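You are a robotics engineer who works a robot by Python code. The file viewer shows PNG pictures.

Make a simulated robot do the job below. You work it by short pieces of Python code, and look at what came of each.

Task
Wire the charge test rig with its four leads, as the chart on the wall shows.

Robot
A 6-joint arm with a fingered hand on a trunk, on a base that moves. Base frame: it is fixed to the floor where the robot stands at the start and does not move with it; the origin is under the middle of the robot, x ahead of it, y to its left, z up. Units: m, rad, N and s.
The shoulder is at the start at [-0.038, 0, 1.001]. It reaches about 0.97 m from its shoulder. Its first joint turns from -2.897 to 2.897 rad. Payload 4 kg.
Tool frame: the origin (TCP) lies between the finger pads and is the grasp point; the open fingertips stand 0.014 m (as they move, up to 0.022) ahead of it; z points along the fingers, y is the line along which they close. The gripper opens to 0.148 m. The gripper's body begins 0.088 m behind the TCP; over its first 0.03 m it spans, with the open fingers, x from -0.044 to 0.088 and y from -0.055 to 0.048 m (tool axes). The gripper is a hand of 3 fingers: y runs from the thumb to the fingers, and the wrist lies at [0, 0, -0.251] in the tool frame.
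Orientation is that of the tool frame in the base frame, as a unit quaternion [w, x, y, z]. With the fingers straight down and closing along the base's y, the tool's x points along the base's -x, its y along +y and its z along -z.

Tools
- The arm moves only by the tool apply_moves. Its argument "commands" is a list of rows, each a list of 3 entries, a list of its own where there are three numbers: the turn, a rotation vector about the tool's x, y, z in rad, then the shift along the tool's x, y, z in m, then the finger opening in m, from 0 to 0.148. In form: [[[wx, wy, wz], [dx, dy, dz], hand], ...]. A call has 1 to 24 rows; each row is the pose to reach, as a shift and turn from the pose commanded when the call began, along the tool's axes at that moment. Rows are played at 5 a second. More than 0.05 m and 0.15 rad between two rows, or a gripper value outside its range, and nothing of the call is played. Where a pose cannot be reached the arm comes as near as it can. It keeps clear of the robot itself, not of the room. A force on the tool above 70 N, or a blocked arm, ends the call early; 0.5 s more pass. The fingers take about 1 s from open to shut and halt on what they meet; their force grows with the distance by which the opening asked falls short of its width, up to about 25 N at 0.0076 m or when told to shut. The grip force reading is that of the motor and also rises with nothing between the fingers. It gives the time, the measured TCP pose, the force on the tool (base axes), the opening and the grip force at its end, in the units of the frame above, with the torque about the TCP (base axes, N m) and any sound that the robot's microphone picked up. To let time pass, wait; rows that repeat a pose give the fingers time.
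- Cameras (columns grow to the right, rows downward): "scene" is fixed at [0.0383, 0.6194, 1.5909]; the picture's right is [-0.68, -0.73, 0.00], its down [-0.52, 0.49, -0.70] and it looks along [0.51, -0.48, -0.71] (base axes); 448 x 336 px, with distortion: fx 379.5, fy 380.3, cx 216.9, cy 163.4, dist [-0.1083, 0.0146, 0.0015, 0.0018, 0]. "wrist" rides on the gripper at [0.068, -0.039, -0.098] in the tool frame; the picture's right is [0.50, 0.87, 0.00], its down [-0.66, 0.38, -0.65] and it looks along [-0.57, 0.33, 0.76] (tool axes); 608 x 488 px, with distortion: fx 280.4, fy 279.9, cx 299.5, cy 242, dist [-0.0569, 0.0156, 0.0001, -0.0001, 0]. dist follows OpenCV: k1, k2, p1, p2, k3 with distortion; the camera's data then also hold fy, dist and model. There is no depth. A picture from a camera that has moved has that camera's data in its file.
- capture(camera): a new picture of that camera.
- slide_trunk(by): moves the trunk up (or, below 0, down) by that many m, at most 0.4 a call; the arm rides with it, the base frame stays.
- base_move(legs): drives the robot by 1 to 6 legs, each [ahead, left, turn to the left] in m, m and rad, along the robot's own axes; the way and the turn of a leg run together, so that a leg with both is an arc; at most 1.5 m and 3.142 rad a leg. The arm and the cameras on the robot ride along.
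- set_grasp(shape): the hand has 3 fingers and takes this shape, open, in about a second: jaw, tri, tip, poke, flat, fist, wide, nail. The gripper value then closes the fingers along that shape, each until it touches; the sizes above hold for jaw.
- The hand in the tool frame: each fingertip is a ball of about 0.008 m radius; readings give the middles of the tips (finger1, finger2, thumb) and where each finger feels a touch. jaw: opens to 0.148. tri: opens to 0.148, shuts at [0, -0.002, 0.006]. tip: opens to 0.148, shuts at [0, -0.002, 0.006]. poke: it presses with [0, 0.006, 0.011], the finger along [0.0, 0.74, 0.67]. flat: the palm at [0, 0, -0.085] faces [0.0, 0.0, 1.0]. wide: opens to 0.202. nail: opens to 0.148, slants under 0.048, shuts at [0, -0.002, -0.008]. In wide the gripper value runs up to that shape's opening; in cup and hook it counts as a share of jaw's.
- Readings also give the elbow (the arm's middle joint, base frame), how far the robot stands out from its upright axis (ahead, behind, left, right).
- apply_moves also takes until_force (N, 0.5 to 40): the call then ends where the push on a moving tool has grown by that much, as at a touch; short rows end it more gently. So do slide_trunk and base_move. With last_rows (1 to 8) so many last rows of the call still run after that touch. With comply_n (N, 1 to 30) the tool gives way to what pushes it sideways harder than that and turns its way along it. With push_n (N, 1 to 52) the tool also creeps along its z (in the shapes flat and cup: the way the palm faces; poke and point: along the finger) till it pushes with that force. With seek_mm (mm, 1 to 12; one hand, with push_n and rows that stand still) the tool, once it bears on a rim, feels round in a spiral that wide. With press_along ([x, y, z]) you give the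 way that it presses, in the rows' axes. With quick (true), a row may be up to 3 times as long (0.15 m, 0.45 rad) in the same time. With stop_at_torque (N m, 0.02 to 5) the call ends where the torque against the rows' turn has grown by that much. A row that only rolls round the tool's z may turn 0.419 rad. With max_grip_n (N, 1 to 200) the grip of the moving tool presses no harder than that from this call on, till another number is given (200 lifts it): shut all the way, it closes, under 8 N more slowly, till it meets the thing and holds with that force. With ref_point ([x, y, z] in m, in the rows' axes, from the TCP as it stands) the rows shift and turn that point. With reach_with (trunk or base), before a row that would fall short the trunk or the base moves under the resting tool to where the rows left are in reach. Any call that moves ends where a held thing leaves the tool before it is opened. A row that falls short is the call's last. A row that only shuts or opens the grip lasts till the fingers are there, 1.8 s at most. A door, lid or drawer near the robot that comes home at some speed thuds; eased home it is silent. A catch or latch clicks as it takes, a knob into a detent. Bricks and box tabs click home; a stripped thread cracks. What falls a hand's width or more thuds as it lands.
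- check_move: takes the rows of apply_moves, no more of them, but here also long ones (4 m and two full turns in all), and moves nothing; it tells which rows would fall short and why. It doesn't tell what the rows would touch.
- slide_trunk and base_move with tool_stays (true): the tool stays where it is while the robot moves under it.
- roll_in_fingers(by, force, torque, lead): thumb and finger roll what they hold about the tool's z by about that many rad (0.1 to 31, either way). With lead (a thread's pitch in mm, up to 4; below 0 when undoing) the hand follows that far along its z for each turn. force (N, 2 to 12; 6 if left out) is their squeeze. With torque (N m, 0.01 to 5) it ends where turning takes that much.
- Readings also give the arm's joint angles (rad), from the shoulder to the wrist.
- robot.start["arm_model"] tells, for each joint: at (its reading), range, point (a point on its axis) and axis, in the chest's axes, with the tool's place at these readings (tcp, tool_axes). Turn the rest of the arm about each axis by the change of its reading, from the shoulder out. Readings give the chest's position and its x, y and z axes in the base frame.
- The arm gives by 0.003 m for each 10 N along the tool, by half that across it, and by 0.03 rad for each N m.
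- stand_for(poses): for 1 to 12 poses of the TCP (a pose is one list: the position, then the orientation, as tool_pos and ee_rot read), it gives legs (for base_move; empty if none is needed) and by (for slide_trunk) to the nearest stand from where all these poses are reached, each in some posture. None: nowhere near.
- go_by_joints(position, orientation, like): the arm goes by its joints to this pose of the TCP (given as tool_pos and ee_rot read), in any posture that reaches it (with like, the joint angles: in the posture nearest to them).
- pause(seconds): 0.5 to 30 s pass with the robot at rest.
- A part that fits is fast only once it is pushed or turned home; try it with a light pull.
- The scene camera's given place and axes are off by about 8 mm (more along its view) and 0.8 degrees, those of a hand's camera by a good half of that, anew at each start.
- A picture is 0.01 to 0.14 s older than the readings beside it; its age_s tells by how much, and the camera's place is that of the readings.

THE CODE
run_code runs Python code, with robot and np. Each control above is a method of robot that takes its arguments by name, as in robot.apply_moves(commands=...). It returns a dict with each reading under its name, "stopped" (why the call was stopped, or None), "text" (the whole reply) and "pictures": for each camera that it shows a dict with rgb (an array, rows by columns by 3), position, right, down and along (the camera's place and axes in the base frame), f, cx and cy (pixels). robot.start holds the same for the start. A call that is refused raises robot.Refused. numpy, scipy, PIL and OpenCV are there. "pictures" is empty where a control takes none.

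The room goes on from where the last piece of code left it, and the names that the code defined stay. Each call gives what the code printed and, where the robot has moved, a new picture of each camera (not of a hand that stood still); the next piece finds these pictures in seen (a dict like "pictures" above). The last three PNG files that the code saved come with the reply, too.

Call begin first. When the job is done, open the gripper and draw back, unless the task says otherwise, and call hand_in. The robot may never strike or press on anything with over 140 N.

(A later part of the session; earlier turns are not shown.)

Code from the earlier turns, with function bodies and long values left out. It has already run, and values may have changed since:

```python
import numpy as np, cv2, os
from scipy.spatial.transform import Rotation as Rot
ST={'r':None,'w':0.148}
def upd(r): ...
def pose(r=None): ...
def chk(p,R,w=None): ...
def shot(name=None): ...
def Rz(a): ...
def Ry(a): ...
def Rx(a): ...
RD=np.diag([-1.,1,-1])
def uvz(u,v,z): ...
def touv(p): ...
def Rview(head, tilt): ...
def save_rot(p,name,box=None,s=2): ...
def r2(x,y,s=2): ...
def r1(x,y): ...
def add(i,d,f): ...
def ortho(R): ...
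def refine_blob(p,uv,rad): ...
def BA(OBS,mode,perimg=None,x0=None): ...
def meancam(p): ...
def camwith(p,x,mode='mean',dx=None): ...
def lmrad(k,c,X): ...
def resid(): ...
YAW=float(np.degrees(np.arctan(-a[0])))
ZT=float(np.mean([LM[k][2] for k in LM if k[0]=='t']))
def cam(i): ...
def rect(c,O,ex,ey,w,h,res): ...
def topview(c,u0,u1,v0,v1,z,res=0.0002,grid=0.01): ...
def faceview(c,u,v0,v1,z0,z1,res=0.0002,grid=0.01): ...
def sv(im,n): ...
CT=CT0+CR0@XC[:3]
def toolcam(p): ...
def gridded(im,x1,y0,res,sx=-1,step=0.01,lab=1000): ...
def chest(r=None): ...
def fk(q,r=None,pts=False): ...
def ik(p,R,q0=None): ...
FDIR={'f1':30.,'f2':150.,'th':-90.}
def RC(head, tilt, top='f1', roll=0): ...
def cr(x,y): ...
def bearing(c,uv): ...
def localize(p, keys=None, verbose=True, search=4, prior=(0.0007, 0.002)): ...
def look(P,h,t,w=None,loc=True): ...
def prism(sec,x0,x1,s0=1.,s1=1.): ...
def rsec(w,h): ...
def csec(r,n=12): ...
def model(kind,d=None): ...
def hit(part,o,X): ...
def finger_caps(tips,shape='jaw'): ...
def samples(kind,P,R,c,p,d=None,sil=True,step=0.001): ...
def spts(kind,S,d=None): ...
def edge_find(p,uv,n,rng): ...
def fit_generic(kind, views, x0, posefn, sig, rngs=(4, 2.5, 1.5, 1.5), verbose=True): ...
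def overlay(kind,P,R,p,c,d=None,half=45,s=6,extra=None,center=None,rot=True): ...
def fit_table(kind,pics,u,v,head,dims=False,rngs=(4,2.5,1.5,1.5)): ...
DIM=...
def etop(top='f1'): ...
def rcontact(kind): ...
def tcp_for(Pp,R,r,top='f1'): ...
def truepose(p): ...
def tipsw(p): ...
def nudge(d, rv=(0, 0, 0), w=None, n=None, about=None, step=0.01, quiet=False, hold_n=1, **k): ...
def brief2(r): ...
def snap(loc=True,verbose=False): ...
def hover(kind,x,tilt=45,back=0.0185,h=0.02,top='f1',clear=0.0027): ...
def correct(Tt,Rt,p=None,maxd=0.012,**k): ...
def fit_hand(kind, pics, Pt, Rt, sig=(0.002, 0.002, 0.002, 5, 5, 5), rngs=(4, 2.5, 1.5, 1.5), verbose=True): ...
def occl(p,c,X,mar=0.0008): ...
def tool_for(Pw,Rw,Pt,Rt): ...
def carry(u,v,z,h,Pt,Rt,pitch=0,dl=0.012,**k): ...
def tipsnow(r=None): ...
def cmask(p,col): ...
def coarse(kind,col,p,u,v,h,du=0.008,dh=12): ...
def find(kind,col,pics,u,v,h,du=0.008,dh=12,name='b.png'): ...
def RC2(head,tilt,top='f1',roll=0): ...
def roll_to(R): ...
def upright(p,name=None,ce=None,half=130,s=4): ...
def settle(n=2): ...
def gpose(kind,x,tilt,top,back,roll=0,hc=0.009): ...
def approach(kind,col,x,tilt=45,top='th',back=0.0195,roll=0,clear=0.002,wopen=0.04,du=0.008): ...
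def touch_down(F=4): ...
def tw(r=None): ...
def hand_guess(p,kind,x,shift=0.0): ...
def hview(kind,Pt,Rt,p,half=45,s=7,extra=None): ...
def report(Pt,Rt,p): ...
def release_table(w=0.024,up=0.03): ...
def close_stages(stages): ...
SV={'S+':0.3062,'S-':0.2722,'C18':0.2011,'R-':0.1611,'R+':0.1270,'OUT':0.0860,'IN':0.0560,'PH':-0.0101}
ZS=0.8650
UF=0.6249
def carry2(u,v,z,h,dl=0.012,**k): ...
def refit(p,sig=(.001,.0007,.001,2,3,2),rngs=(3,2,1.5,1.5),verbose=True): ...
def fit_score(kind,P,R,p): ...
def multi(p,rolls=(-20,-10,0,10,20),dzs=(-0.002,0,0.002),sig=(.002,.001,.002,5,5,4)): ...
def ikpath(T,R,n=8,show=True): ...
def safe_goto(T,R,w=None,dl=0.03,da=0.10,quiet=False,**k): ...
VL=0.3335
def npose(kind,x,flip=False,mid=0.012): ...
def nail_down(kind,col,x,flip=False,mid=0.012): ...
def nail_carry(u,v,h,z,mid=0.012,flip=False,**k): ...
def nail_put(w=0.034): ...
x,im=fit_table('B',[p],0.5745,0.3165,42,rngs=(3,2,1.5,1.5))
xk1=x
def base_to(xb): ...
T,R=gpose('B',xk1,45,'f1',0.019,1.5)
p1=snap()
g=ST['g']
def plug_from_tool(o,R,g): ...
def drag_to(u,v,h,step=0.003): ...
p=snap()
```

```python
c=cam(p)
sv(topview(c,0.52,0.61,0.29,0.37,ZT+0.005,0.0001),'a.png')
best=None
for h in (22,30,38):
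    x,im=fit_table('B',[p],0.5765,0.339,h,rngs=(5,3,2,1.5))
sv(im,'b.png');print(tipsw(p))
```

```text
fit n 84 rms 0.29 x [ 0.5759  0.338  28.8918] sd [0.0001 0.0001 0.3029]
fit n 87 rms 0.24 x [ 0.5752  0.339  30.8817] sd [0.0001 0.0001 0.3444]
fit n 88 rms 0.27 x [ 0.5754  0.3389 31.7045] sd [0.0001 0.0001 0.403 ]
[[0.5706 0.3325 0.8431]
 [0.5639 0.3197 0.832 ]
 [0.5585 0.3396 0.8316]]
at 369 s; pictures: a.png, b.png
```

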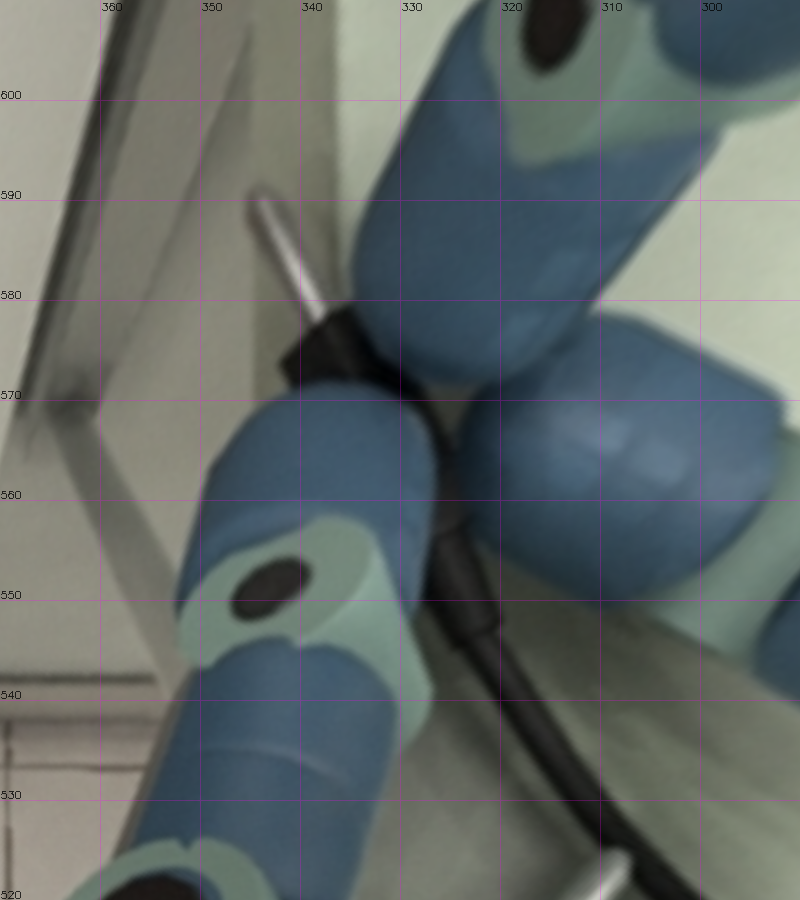

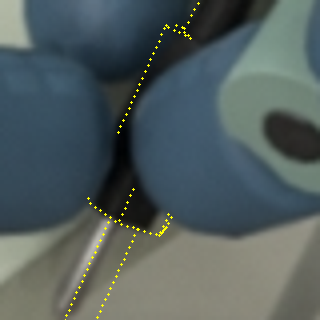

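```python
def pinch_pt():
    o,R=pose();t=np.array(ST['r']['fingertips']);return o+R@((t[1]+t[2])/2)
r=nudge((0,-0.004,0),n=2,hold_n=1)
r=nudge((0.004,0,0),(0,0,-28),about=pinch_pt(),n=14,hold_n=2);tw();p=snap()
sv(topview(cam(p),0.48,0.61,0.27,0.37,ZT+0.005,0.00013),'a.png');print(tipsw(p),ST['r']['joint angles'])
```

```text
t 369.3 uvz [0.5606 0.3267 0.8392] F [ 0.7 -0.1  0.5] w 0.0135 ff 2.4 {'touch': [None, [-0.0083, -0.0011, 0.0059], [-0.0032, -0.0068, 0.0076]]} 
t 372.6 uvz [0.5649 0.3265 0.8396] F [-0.2 -0.4  1.1] w 0.0135 ff 2.8 {'touch': [None, [-0.0105, -0.0008, 0.0044], [-0.0031, -0.0073, 0.0084]]} 
   tips z-ZT [24.2 13.7 12.7] f1-f2 gap 18.4 tool [[9.1, 4.7, 3.6], [-9.2, 6.6, 3.1], [0.2, -11.1, 4.7]]
[[0.5747 0.323  0.8436]
 [0.5614 0.3159 0.8331]
 [0.5674 0.3351 0.8321]] [-0.866, 0.609, 0.0, 1.147, -1.019, 0.878, 2.442]
at 373 s; pictures: scene, wrist, a.png
```

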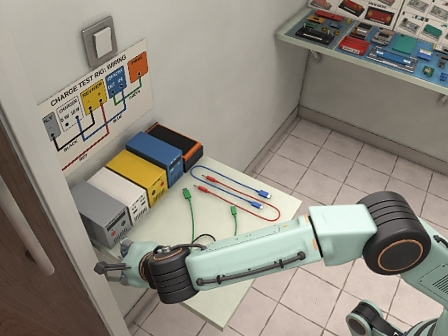

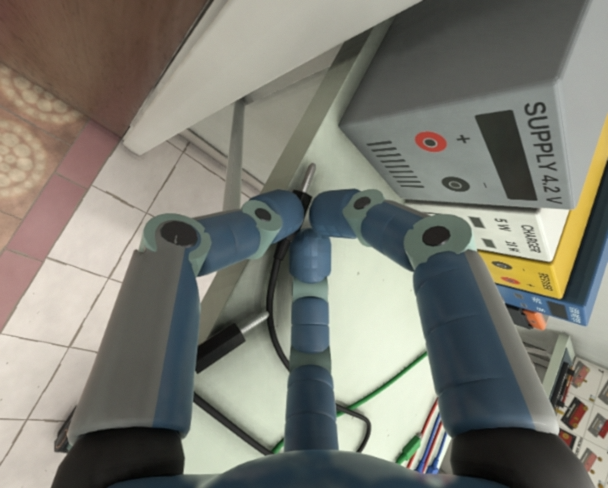

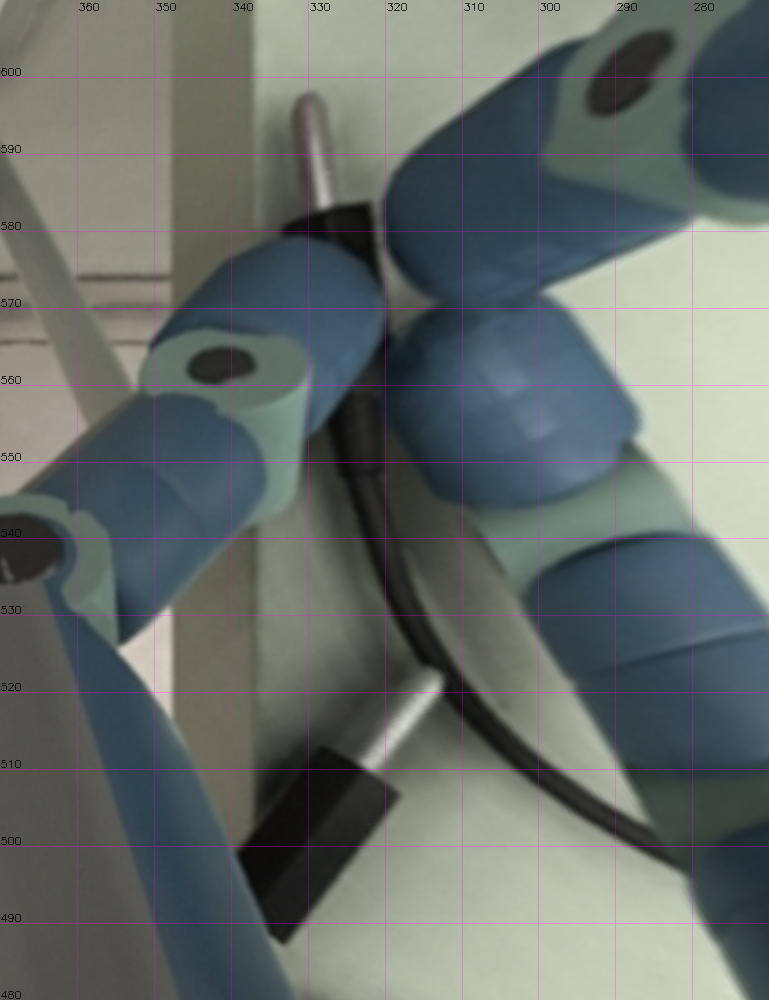

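```python
r=nudge((0,0,0.002),w=0.026,n=3,hold_n=3);tw()
r=nudge((0,0,0.012),n=3,hold_n=2);p=snap()
sv(topview(cam(p),0.48,0.61,0.27,0.37,ZT+0.005,0.00013),'a.png')
x,im=fit_table('B',[p],0.582,0.329,12,rngs=(5,3,2,1.5));sv(im,'b.png')
```

```text
t 374.6 uvz [0.5622 0.3263 0.8405] F [0.2 0.3 1.6] w 0.0267 ff 0.1 {'touch': [None, [-0.0196, 0.0064, 0.0157], None]} 
   tips z-ZT [30.3  7.5  8.5] f1-f2 gap 36.9 tool [[17.6, 9.3, 6.0], [-19.3, 10.7, 6.1], [-0.4, -21.1, 6.7]]
t 375.7 uvz [0.5645 0.3268 0.8524] F [-0.2 -0.3 -0.4] w 0.0264 ff 0.1 {} 
fit n 104 rms 0.26 x [ 0.5798  0.3332 19.254 ] sd [0.0003 0.0002 0.5169]
at 376 s; pictures: scene, wrist, a.png, b.png
```

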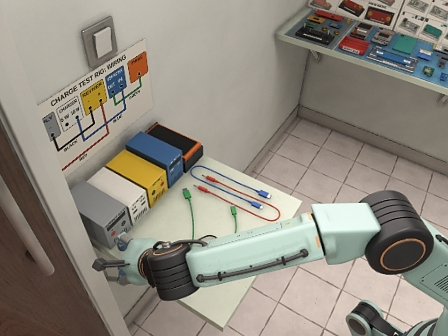

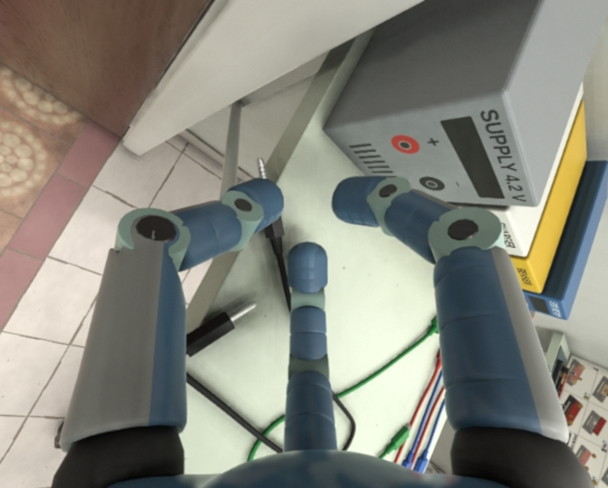

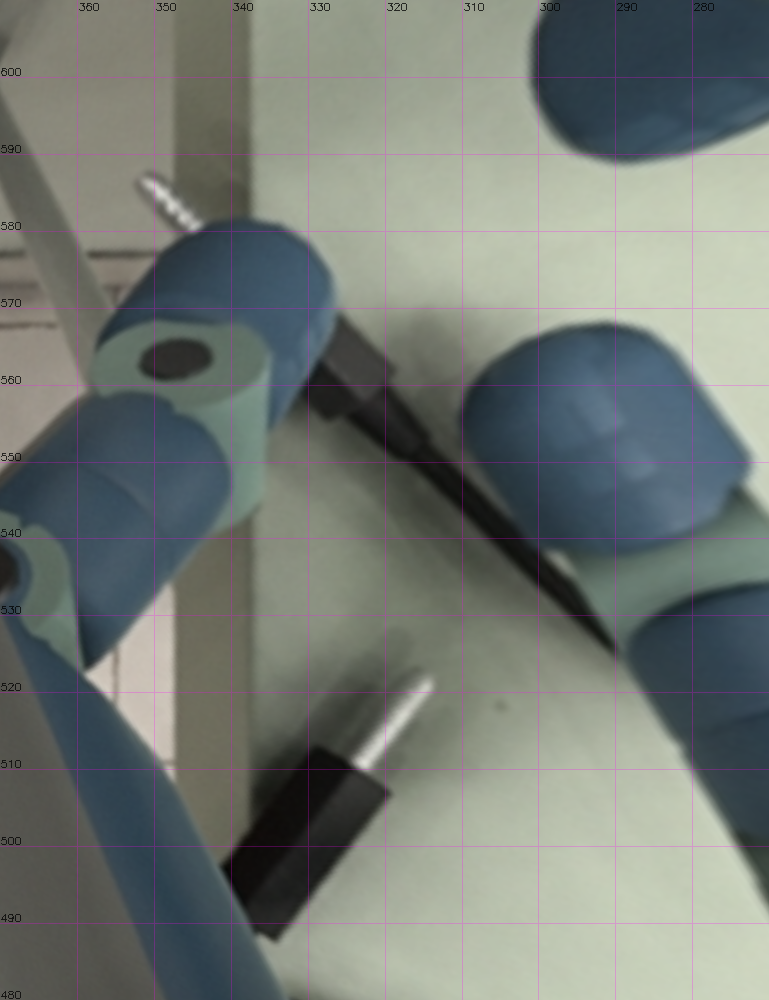

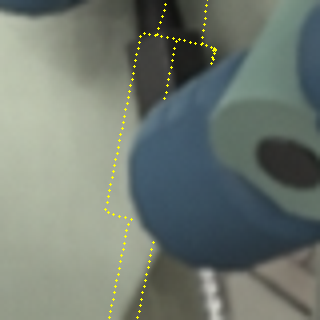

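```python
nudge((0,0,0.04),w=0.07,hold_n=0,quiet=True)
safe_goto(uvz(0.50,0.30,0.885),RC(25,30,'f1'),0.09);settle(3);p=snap(verbose=True)
sv(topview(cam(p),0.38,0.61,0.18,0.39,ZT+0.004,0.0002),'a.png')
```

```text
t 379.0 uvz [0.4994 0.3008 0.8861] F [-0.9 -0.4 -0.3] w 0.0894 ff 0.1 {} 
loc 10 dx [-0.0001  0.0001 -0.0004 -0.0005  0.0021  0.0004] res {'C18': 0.1, 'R-': 0.2, 'R+': 0.3, 'OUT': 0.3, 'IN': 0.1, 't1': 0.1, 't6': 0.3, 't7': 0.4, 't8': 0.5, 't9': 0.2}
at 380 s; pictures: scene, wrist, a.png
```

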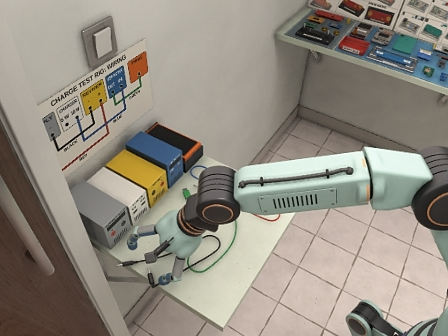

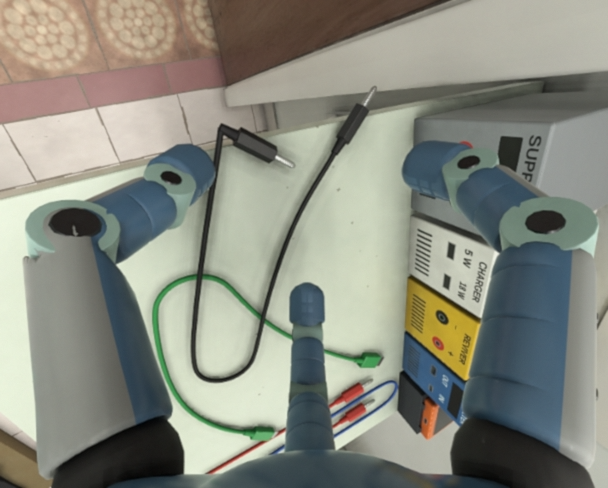

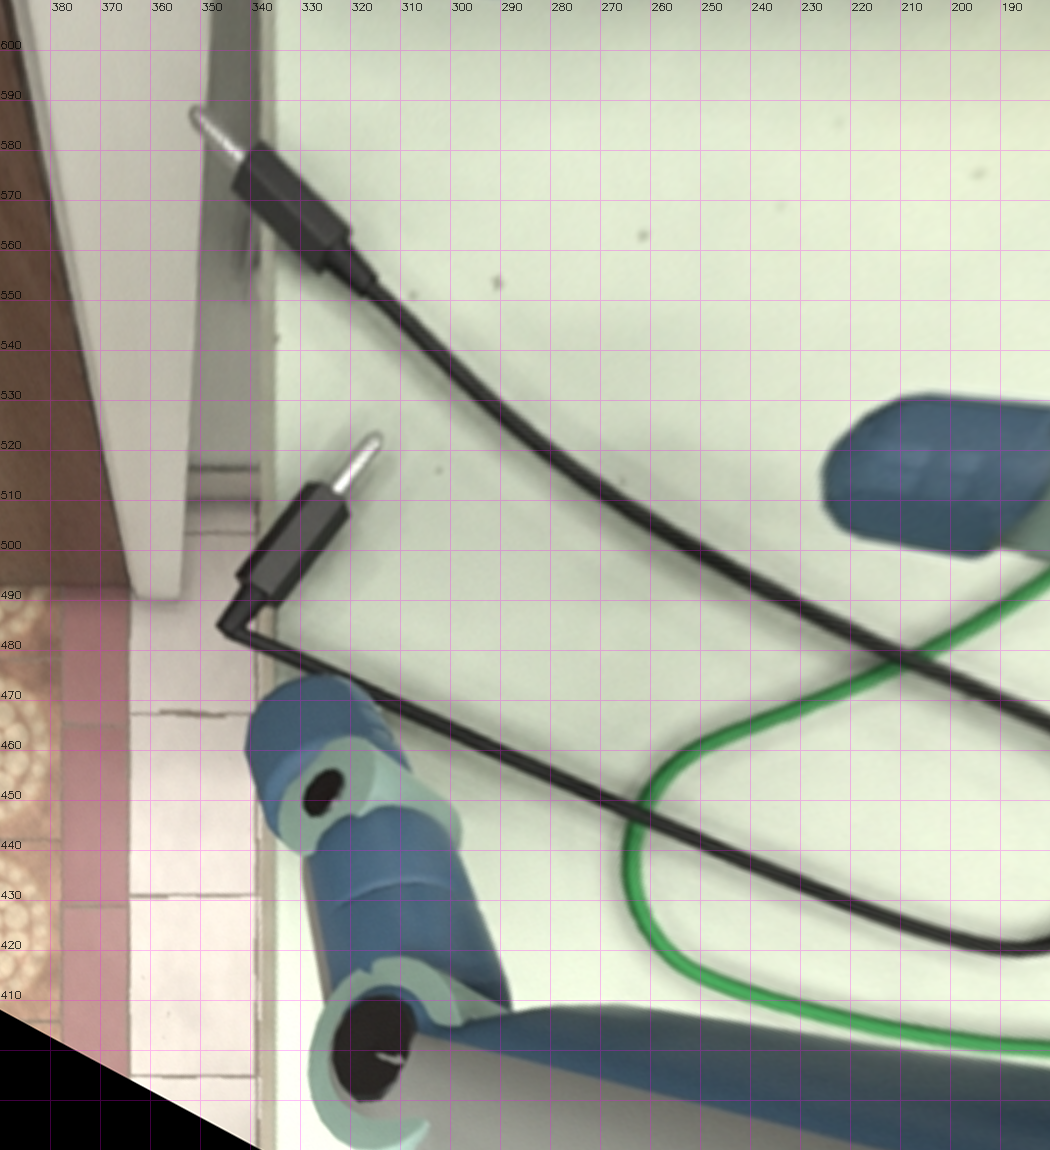

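```python
VR=-0.0545
BOX={'table':((0.30,0.79),(VR,VL),(ZT-0.02,ZT)),'supply':((UF,0.77),(0.252,0.325),(ZT,0.910)),'charger':((UF,0.77),(0.185,0.247),(ZT,0.897)),'reviver':((UF,0.77),(0.108,0.180),(ZT,0.897)),'meter':((UF,0.77),(0.039,0.103),(ZT,0.911)),'phone':((UF,0.77),(-0.046,0.027),(ZT,0.876)),'dock':((0.620,0.78),(-0.053,0.033),(ZT,0.860)),'door':((0.665,1.0),(0.365,1.0),(0,2)),'handle':((0.605,0.68),(0.44,0.49),(0.92,1.3)),'wall':((0.785,1),(-1,1),(0,2))}
def boxd(P,b):
    lo=np.array([x[0] for x in b]);hi=np.array([x[1] for x in b]);q=np.maximum(lo-P,P-hi)
    return np.linalg.norm(np.maximum(q,0),axis=1)+np.minimum(q.max(1),0)
def hand_spheres(w,shape='jaw',tips=None):
    out=[];r=w/2+0.008;z=np.array([0,0,1.])
    for i,(nm,a) in enumerate(FDIR.items()):
        e=np.array([np.cos(np.radians(a)),np.sin(np.radians(a)),0]);tt=np.cross(z,e)
        t=(r*e+(0.006 if shape=='jaw' else -0.008)*z) if tips is None else np.array(tips[i])
        j1,j2=(t+0.0105*e-0.020*z,t+0.031*e-0.046*z) if shape=='jaw' else (t+0.0204*e-0.0082*z,t+0.040*e-0.034*z)
        j3=0.038*e-0.09*z
        for a_,b_,rr,lab in((t,j1,.0082,'dist'),(j1,j2,.009,'mid'),(j2,j3,.011,'prox')):
            out+=[(a_+(b_-a_)*s,rr,nm+lab) for s in np.linspace(0,1,7)]
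        if shape=='jaw': out+=[(t+0.002*e+0.0087*z+s*0.0049*tt,0,nm+'nail') for s in(-1,1)]
    out+=[(np.array([0,0,-0.125]),0.052,'palm'),(np.array([0,0,-0.18]),0.045,'palm'),(np.array([0,0,-0.251]),0.06,'wrist'),(CT+np.array([0.008,-0.005,-0.012]),0.025,'cam')]
    return np.array([o[0] for o in out]),np.array([o[1] for o in out]),[o[2] for o in out]
PLUGGED={}
def clearance(T,R,w,shape='jaw',tips=None,n=4,skip=(),show=True):
    C,rad,lab=hand_spheres(w,shape,tips);P=touv(T+C@R.T);res={}
    B=dict(BOX)
    for s,k in PLUGGED.items():
        D=DIM[k];B['plug'+s]=((UF-0.024,UF),(SV[s]-D['W']/2,SV[s]+D['W']/2),(ZS-D['H']/2,ZS+D['H']/2));B['tail'+s]=((UF-0.036,UF),(SV[s]-.003,SV[s]+.003),(ZS-.003,ZS+.003))
    for k,b in B.items():
        if k in skip: continue
        d=boxd(P,b)-rad
        for l,x in zip(lab,d): res[(k,l)]=min(res.get((k,l),9),x)
    s=sorted(res.items(),key=lambda t:t[1])
    if show: print('clear',[(a,b,round(float(d)*1000,1)) for (a,b),d in s[:n]])
    return s[0][1]
R0C=lambda tilt: Ry(-tilt)@np.diag([1.,-1,-1])@Rz(-30)
def deep_pose(kind,Pw,Rw,tilt,roll,back,up=0.001,half=None):
    # Pw,Rw: plug front and axes in the base frame; final pinch centre 'back' behind the front and 'up' above the axis
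    Rg=Rw@Rx(roll);R=Rg@R0C(tilt);rc=((half or DIM[kind]['W']/2)+0.008)/0.866
    Pp=Pw+Rg@np.array([-back,0,up])
    return Pp-R@((-rc/2+0.002)*etop('f1')+np.array([0,0,0.005])),R,Rg[:,2]
xk2=find('B','k',[p],0.509,0.3225,-41,du=0.003,dh=6)
Pw,Rw=uvz(xk2[0],xk2[1],ZT+0.005),Rz(YAW+xk2[2])
T,R,UPV=deep_pose('B',Pw,Rw,48,-30,0.018,half=0.005)
clearance(T,R,0.020,n=6);clearance(T,R,0.014,n=6)
print(chk(T+UPV*0.03,R)['text'])
```

```text
fit n 134 rms 0.34 x [  0.5099   0.3247 -37.5999] sd [0.0001 0.0001 0.1925]
clear [('table', 'f2nail', 2.1), ('table', 'f2dist', 2.6), ('table', 'thdist', 4.7), ('table', 'thnail', 6.8), ('table', 'f1dist', 12.2), ('table', 'f1nail', 14.2)]
clear [('table', 'f2nail', 1.7), ('table', 'f2dist', 2.3), ('table', 'thdist', 2.8), ('table', 'thnail', 4.8), ('table', 'f1dist', 10.3), ('table', 'f1nail', 12.3)]
would fall short: row 8 (row 8: the arm is stretched; short by 0.008 m and 0.14 rad; no clear posture reaches the last pose from here; it does with the base 0.071 m ahead and 0.071 to the left; it does with the tool turned by [0.332, -0.07, 0.401] rad about the base axes; with reach_with the robot looks for a place from which the rows are in reach)
fingertips at the last pose, as now bent (base frame): [[0.453, 0.461, 0.888], [0.376, 0.419, 0.861], [0.408, 0.492, 0.814]]
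at 380 s; pictures: scene, wrist, b.png
```

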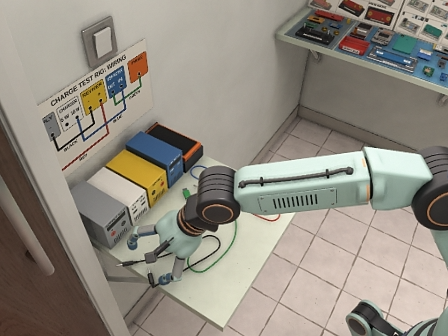

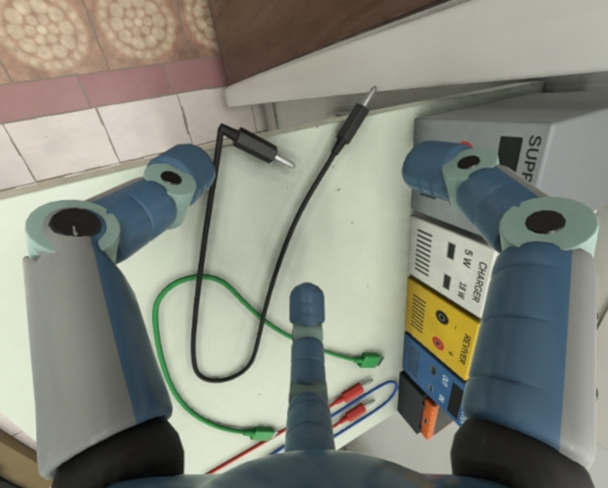

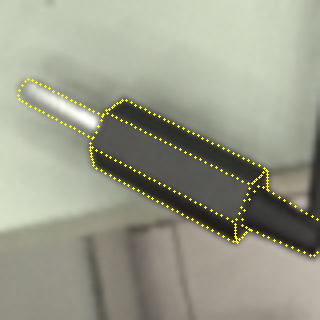

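```python
pk=p
base_to(-0.01)
Q=ikpath(T+UPV*0.035,R,6)
safe_goto(T+UPV*0.035,R,0.04);settle(4);p=snap(verbose=True)
def fit_world(kind,pics,Pw,Rw,sig=(.003,.003,.002,8,8,8),rngs=(4,2.5,1.5,1.5),name='b.png'):
    def pf(x,iv):
        R=Rw@Rot.from_rotvec(np.radians(x[3:])).as_matrix();b=np.array([0.012,0,0])
        return Pw-Rw@b+Rw@x[:3]+R@b,R,None
    views=[(q,cam(q)) for q in pics];x=fit_generic(kind,views,np.zeros(6),pf,sig,rngs);P,R,_=pf(x,0)
    print('front',touv(P),'head/pitch/roll',np.round(Rot.from_matrix(Rz(YAW).T@R).as_euler('ZYX',degrees=True),1))
    if name: sv(np.hstack([overlay(kind,P,R,q,c,None,50,4) for q,c in views[:4]]),name)
    return P,R
Pw,Rw=fit_world('B',[pk,p],Pw,Rw)
```

```text
base [-0.0082, 0.0014, 0.006] None
[-0.99  0.19  0.    1.65 -0.71  0.82  1.84] 0.0
[-1.07  0.28  0.    1.56 -0.86  1.01  2.08] 0.0
[-1.12  0.4   0.    1.43 -0.95  1.21  2.24] 0.0
[-1.16  0.54  0.    1.27 -0.99  1.42  2.34] 0.0
[-1.17  0.7   0.    1.04 -1.03  1.63  2.39] 0.0
[-1.18  0.91  0.    0.72 -1.09  1.85  2.37] 0.0
t 386.3 uvz [0.5085 0.3542 0.8626] F [-0.4  0.4 -0.3] w 0.0385 ff 0.0 {} 
loc 7 dx [-0.0004 -0.0008 -0.0014 -0.0007 -0.0083 -0.0008] res {'S-': 0.2, 'R+': 0.1, 'S+': 0.3, 't0': 0.1, 't7': 0.5, 't8': 0.3, 't9': 0.1}
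fit n 237 rms 0.37 x [ 0.0004  0.0001 -0.0013  0.356  -0.5261  0.0701] sd [0.0001 0.     0.0001 3.0796 0.2424 0.1821]
front [0.5103 0.3246 0.8239] head/pitch/roll [-37.5  -0.5   0.4]
at 387 s; pictures: scene, wrist, b.png
```

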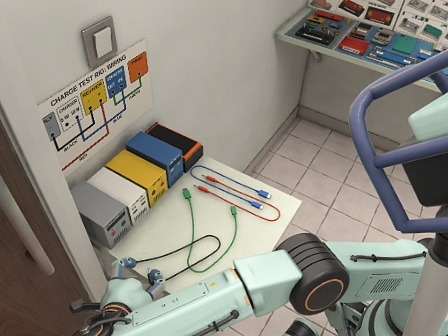

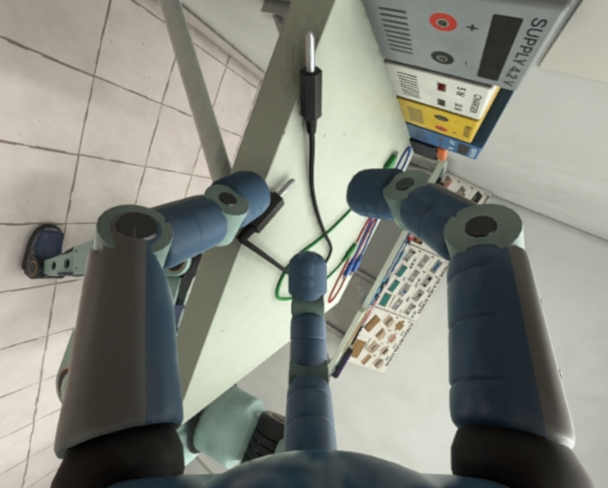

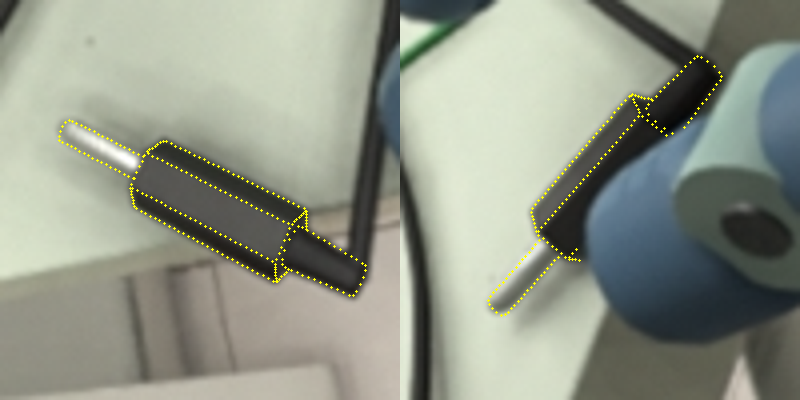

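```python
Pw=uvz(0.5101,0.3246,ZT+0.0048);Rw=Rz(YAW-37.5)
T,R,UPV=deep_pose('B',Pw,Rw,48,-30,0.018,up=0.0005,half=0.005)
ST['g']=dict(kind='B',col='k',top='f1',T=T,R=R)
safe_goto(T+UPV*0.016,R,0.022,dl=0.008);settle(4);p=snap(verbose=True)
correct(T+UPV*0.012,R,p,quiet=True);p=snap();print(np.round(touv(truepose(p)[0]-T-UPV*0.012)*1000,1))
d=touv(T-truepose(p)[0]);r=nudge(d,step=0.001,until_force=2,hold_n=0);r=settle();tw();p=snap()
print(np.round(touv(truepose(p)[0]-T)*1000,1))
o,Rr=truepose(p);print('tips in plug frame',np.round((o+np.array(p['tips'])@Rr.T-Pw)@Rw*1000,1))
upright(p,'a.png',half=100,s=4.5)
```

```text
t 388.4 uvz [0.5018 0.3435 0.8461] F [-0.5  0.4 -0.2] w 0.0249 ff 2.9 {} 
loc 5 dx [ 0.0005 -0.0002 -0.0014  0.     -0.0004  0.0019] res {'S-': 0.1, 'R-': 0.1, 'R+': 0.3, 't1': 0.1, 't9': 0.7}
corr mm [-1.2  1.2 -2.9] deg [ 0.1 -0.1 -0.1]
[ 0.8 -0.1 -0.8]
t 393.0 uvz [0.4977 0.3417 0.8342] F [ 0.2 -0.4 -0.2] w 0.0225 ff 0.1 {} 
   tips z-ZT [22.7 12.3 -4. ] f1-f2 gap 31.7 tool [[15.9, 9.5, 5.9], [-15.8, 8.6, 6.0], [0.0, -19.3, 6.0]]
[0.6 0.9 1.2]
tips in plug frame [[ -1.4   9.7  16.9]
 [-19.9 -13.8   6.2]
 [-20.   13.9  -9.9]]
at 394 s; pictures: scene, wrist, a.png
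```

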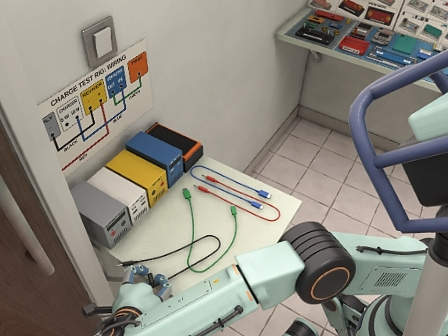

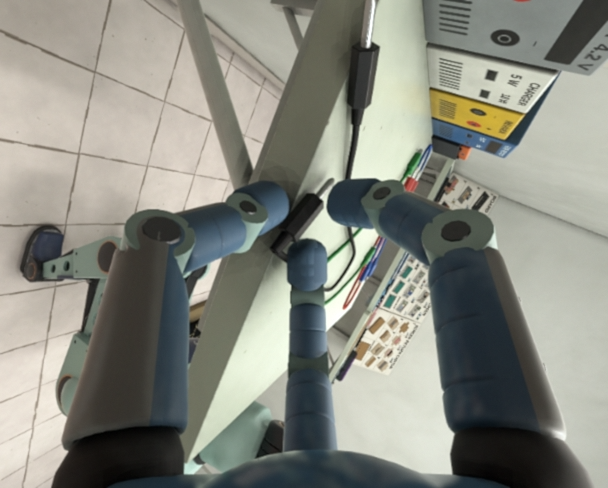

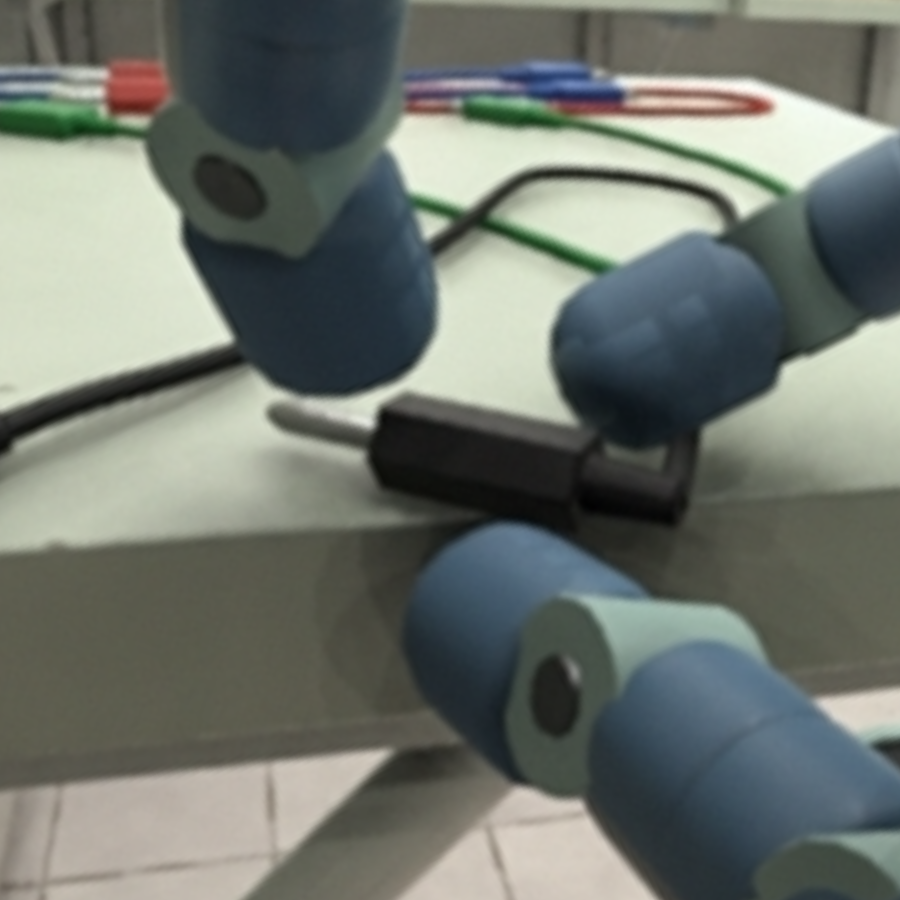

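```python
r=nudge((0,0,0),w=0.008,n=1,hold_n=5,max_grip_n=5);tw();p1=snap()
o,Rr=truepose(p1);ST['Pt'],ST['Rt']=Rr.T@(Pw-o),Rr.T@Rw
i1=refit(p1,sig=(.002,.0015,.0015,4,5,5),rngs=(4,3,2,1.5))
r=nudge(touv(UPV*0.004)+[0,0,0.006],step=0.002,hold_n=3);tw();p=snap()
i2=refit(p,sig=(.002,.0015,.0015,4,5,5),rngs=(4,3,2,1.5));sv(np.hstack([i1,i2]),'a.png')
```

```text
t 395.5 uvz [0.4977 0.3417 0.8341] F [-0.1  0.1 -0.1] w 0.0112 ff 4.9 {'touch': [[0.0008, 0.0013, 0.0091], [-0.0081, 0.0014, 0.0047], [-0.0025, -0.0071, 0.0049]]} 
   tips z-ZT [17.9 13.8  1.8] f1-f2 gap 16.8 tool [[6.1, 4.4, 2.3], [-10.1, 7.8, 5.3], [0.1, -12.3, 5.0]]
fit n 82 rms 0.31 x [ 0.0005  0.0006  0.0008  0.159   4.7743 -0.8499] sd [0.0004 0.0008 0.0004 3.1681 0.445  0.955 ]
plug front uvz [0.5107 0.3247 0.8245] head/pitch(down+)/roll [-38.3   4.8   0.1] 
 tips in plug frame mm [[-12.9, 5.8, 11.3], [-18.3, -9.4, 6.7], [-18.5, 9.7, -5.3]]
t 397.2 uvz [0.4976 0.3423 0.842 ] F [ 0.2  0.2 -0.1] w 0.0112 ff 5.3 {'touch': [None, [-0.0075, 0.0029, 0.0044], [-0.0037, -0.0066, 0.0048]]} 
   tips z-ZT [25.8 20.9  9.7] f1-f2 gap 18.0 tool [[6.1, 4.4, 2.3], [-11.5, 7.0, 4.8], [0.1, -12.3, 5.0]]
fit n 81 rms 0.39 x [-0.0002  0.0002 -0.0001 -1.0519 -1.3395  0.2273] sd [0.0004 0.0008 0.0004 3.1515 0.5299 1.155 ]
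plug front uvz [0.5112 0.3267 0.8327] head/pitch(down+)/roll [-38.1   3.4  -0.9] 
 tips in plug frame mm [[-12.4, 5.4, 11.5], [-19.3, -10.2, 5.8], [-18.4, 9.6, -4.9]]
at 397 s; pictures: scene, wrist, a.png
```

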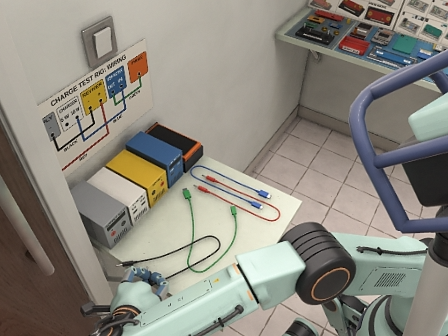

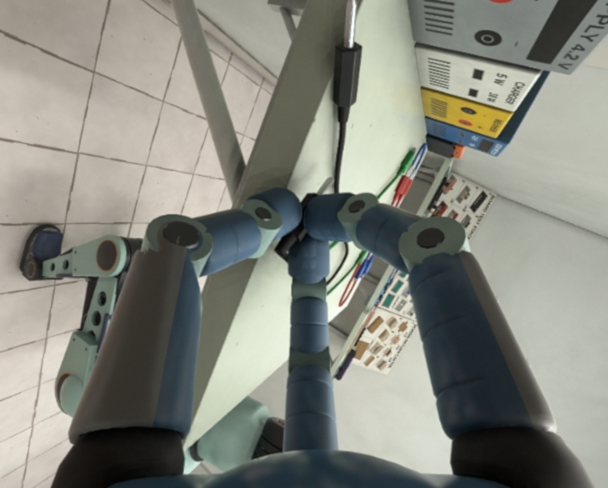

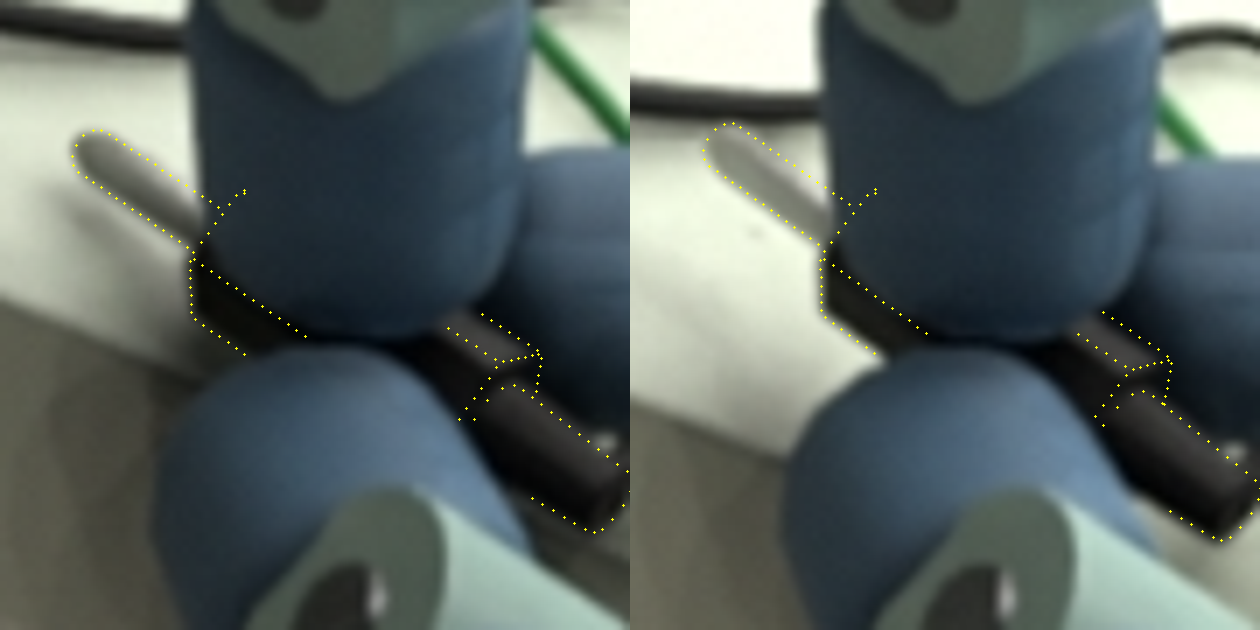

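```python
ST['croll']=30
def carry2(u,v,z,h,dl=0.012,roll=None,pitch=0,**k):
    T,R=tool_for(uvz(u,v,z),Rz(YAW+h)@Ry(pitch)@Rx(ST['croll'] if roll is None else roll),ST['Pt'],ST['Rt'])
    return safe_goto(T,R,dl=dl,da=0.06,**k)
carry2(0.525,0.29,0.85,-20,roll=15);tw()
carry2(0.545,0.22,0.86,-5);tw();p=snap();i1=refit(p)
base_to(-0.12);tw()
carry2(UF-0.016-0.010,SV['R-'],ZS,0);settle(3);tw();p=snap(verbose=True);i2=refit(p)
sv(np.hstack([i1,i2]),'b.png');upright(p,'a.png',half=130,s=3.5);print(ST['r']['joint angles'])
```

```text
t 399.3 uvz [0.5076 0.2981 0.8575] F [-0.   0.6 -0.9] w 0.0112 ff 5.2 {'touch': [None, [-0.0085, 0.0021, 0.0048], [-0.0024, -0.0065, 0.0047]]} 
   tips z-ZT [40.7 32.4 27.2] f1-f2 gap 18.0 tool [[6.0, 3.2, 3.1], [-11.5, 7.0, 4.8], [0.1, -12.3, 5.0]]
t 401.1 uvz [0.5263 0.2213 0.8686] F [ 0.4  0.5 -0.5] w 0.0112 ff 4.9 {'touch': [None, [-0.0081, 0.0015, 0.0055], [-0.0036, -0.0074, 0.0054]]} 
   tips z-ZT [51.9 40.2 40.9] f1-f2 gap 18.0 tool [[6.0, 3.2, 3.1], [-11.5, 7.0, 4.8], [0.1, -12.3, 5.0]]
fit n 77 rms 0.25 x [ 0.0001 -0.0001 -0.0002 -0.1164  1.0942 -2.1943] sd [0.0003 0.0005 0.0003 1.8441 0.3457 0.6607]
plug front uvz [0.5469 0.2197 0.86  ] head/pitch(down+)/roll [-6.   2.4 30. ] 
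 tips in plug frame mm [[-12.7, 5.9, 10.4], [-19.2, -10.3, 5.9], [-18.8, 9.5, -4.7]]
base [-0.1235, 0.001, 0.003] None
   tips z-ZT [52.8 41.1 41. ] f1-f2 gap 18.0 tool [[6.0, 3.2, 3.1], [-11.5, 7.0, 4.8], [0.0, -12.4, 6.1]]
t 405.9 uvz [0.582  0.1636 0.875 ] F [-0.2  0.6 -0.5] w 0.0112 ff 4.9 {'touch': [None, [-0.0083, 0.0025, 0.0053], [-0.0034, -0.0068, 0.0043]]} 
   tips z-ZT [58.7 46.7 48.1] f1-f2 gap 18.0 tool [[6.0, 3.2, 3.1], [-11.5, 7.0, 4.8], [-0.1, -10.7, 4.6]]
loc 6 dx [ 0.      0.0002 -0.0002 -0.0011  0.0001 -0.    ] res {'C18': 0.2, 'R-': 0.7, 'IN': 0.9, 't4': 0.1, 't7': 0.1, 't9': 0.5}
fit n 72 rms 0.32 x [ 0.0002 -0.0001  0.0002 -0.1269  0.005   0.273 ] sd [0.0003 0.0006 0.0003 1.9733 0.4079 0.7178]
plug front uvz [0.6017 0.1626 0.8671] head/pitch(down+)/roll [ 0.  -0.1 30. ] 
 tips in plug frame mm [[-12.9, 5.9, 10.2], [-19.4, -10.2, 5.7], [-19.0, 8.7, -3.6]]
[-0.531, 0.284, 0.0, 1.611, -1.279, 0.298, 2.4]
at 407 s; pictures: scene, wrist, b.png, a.png
```

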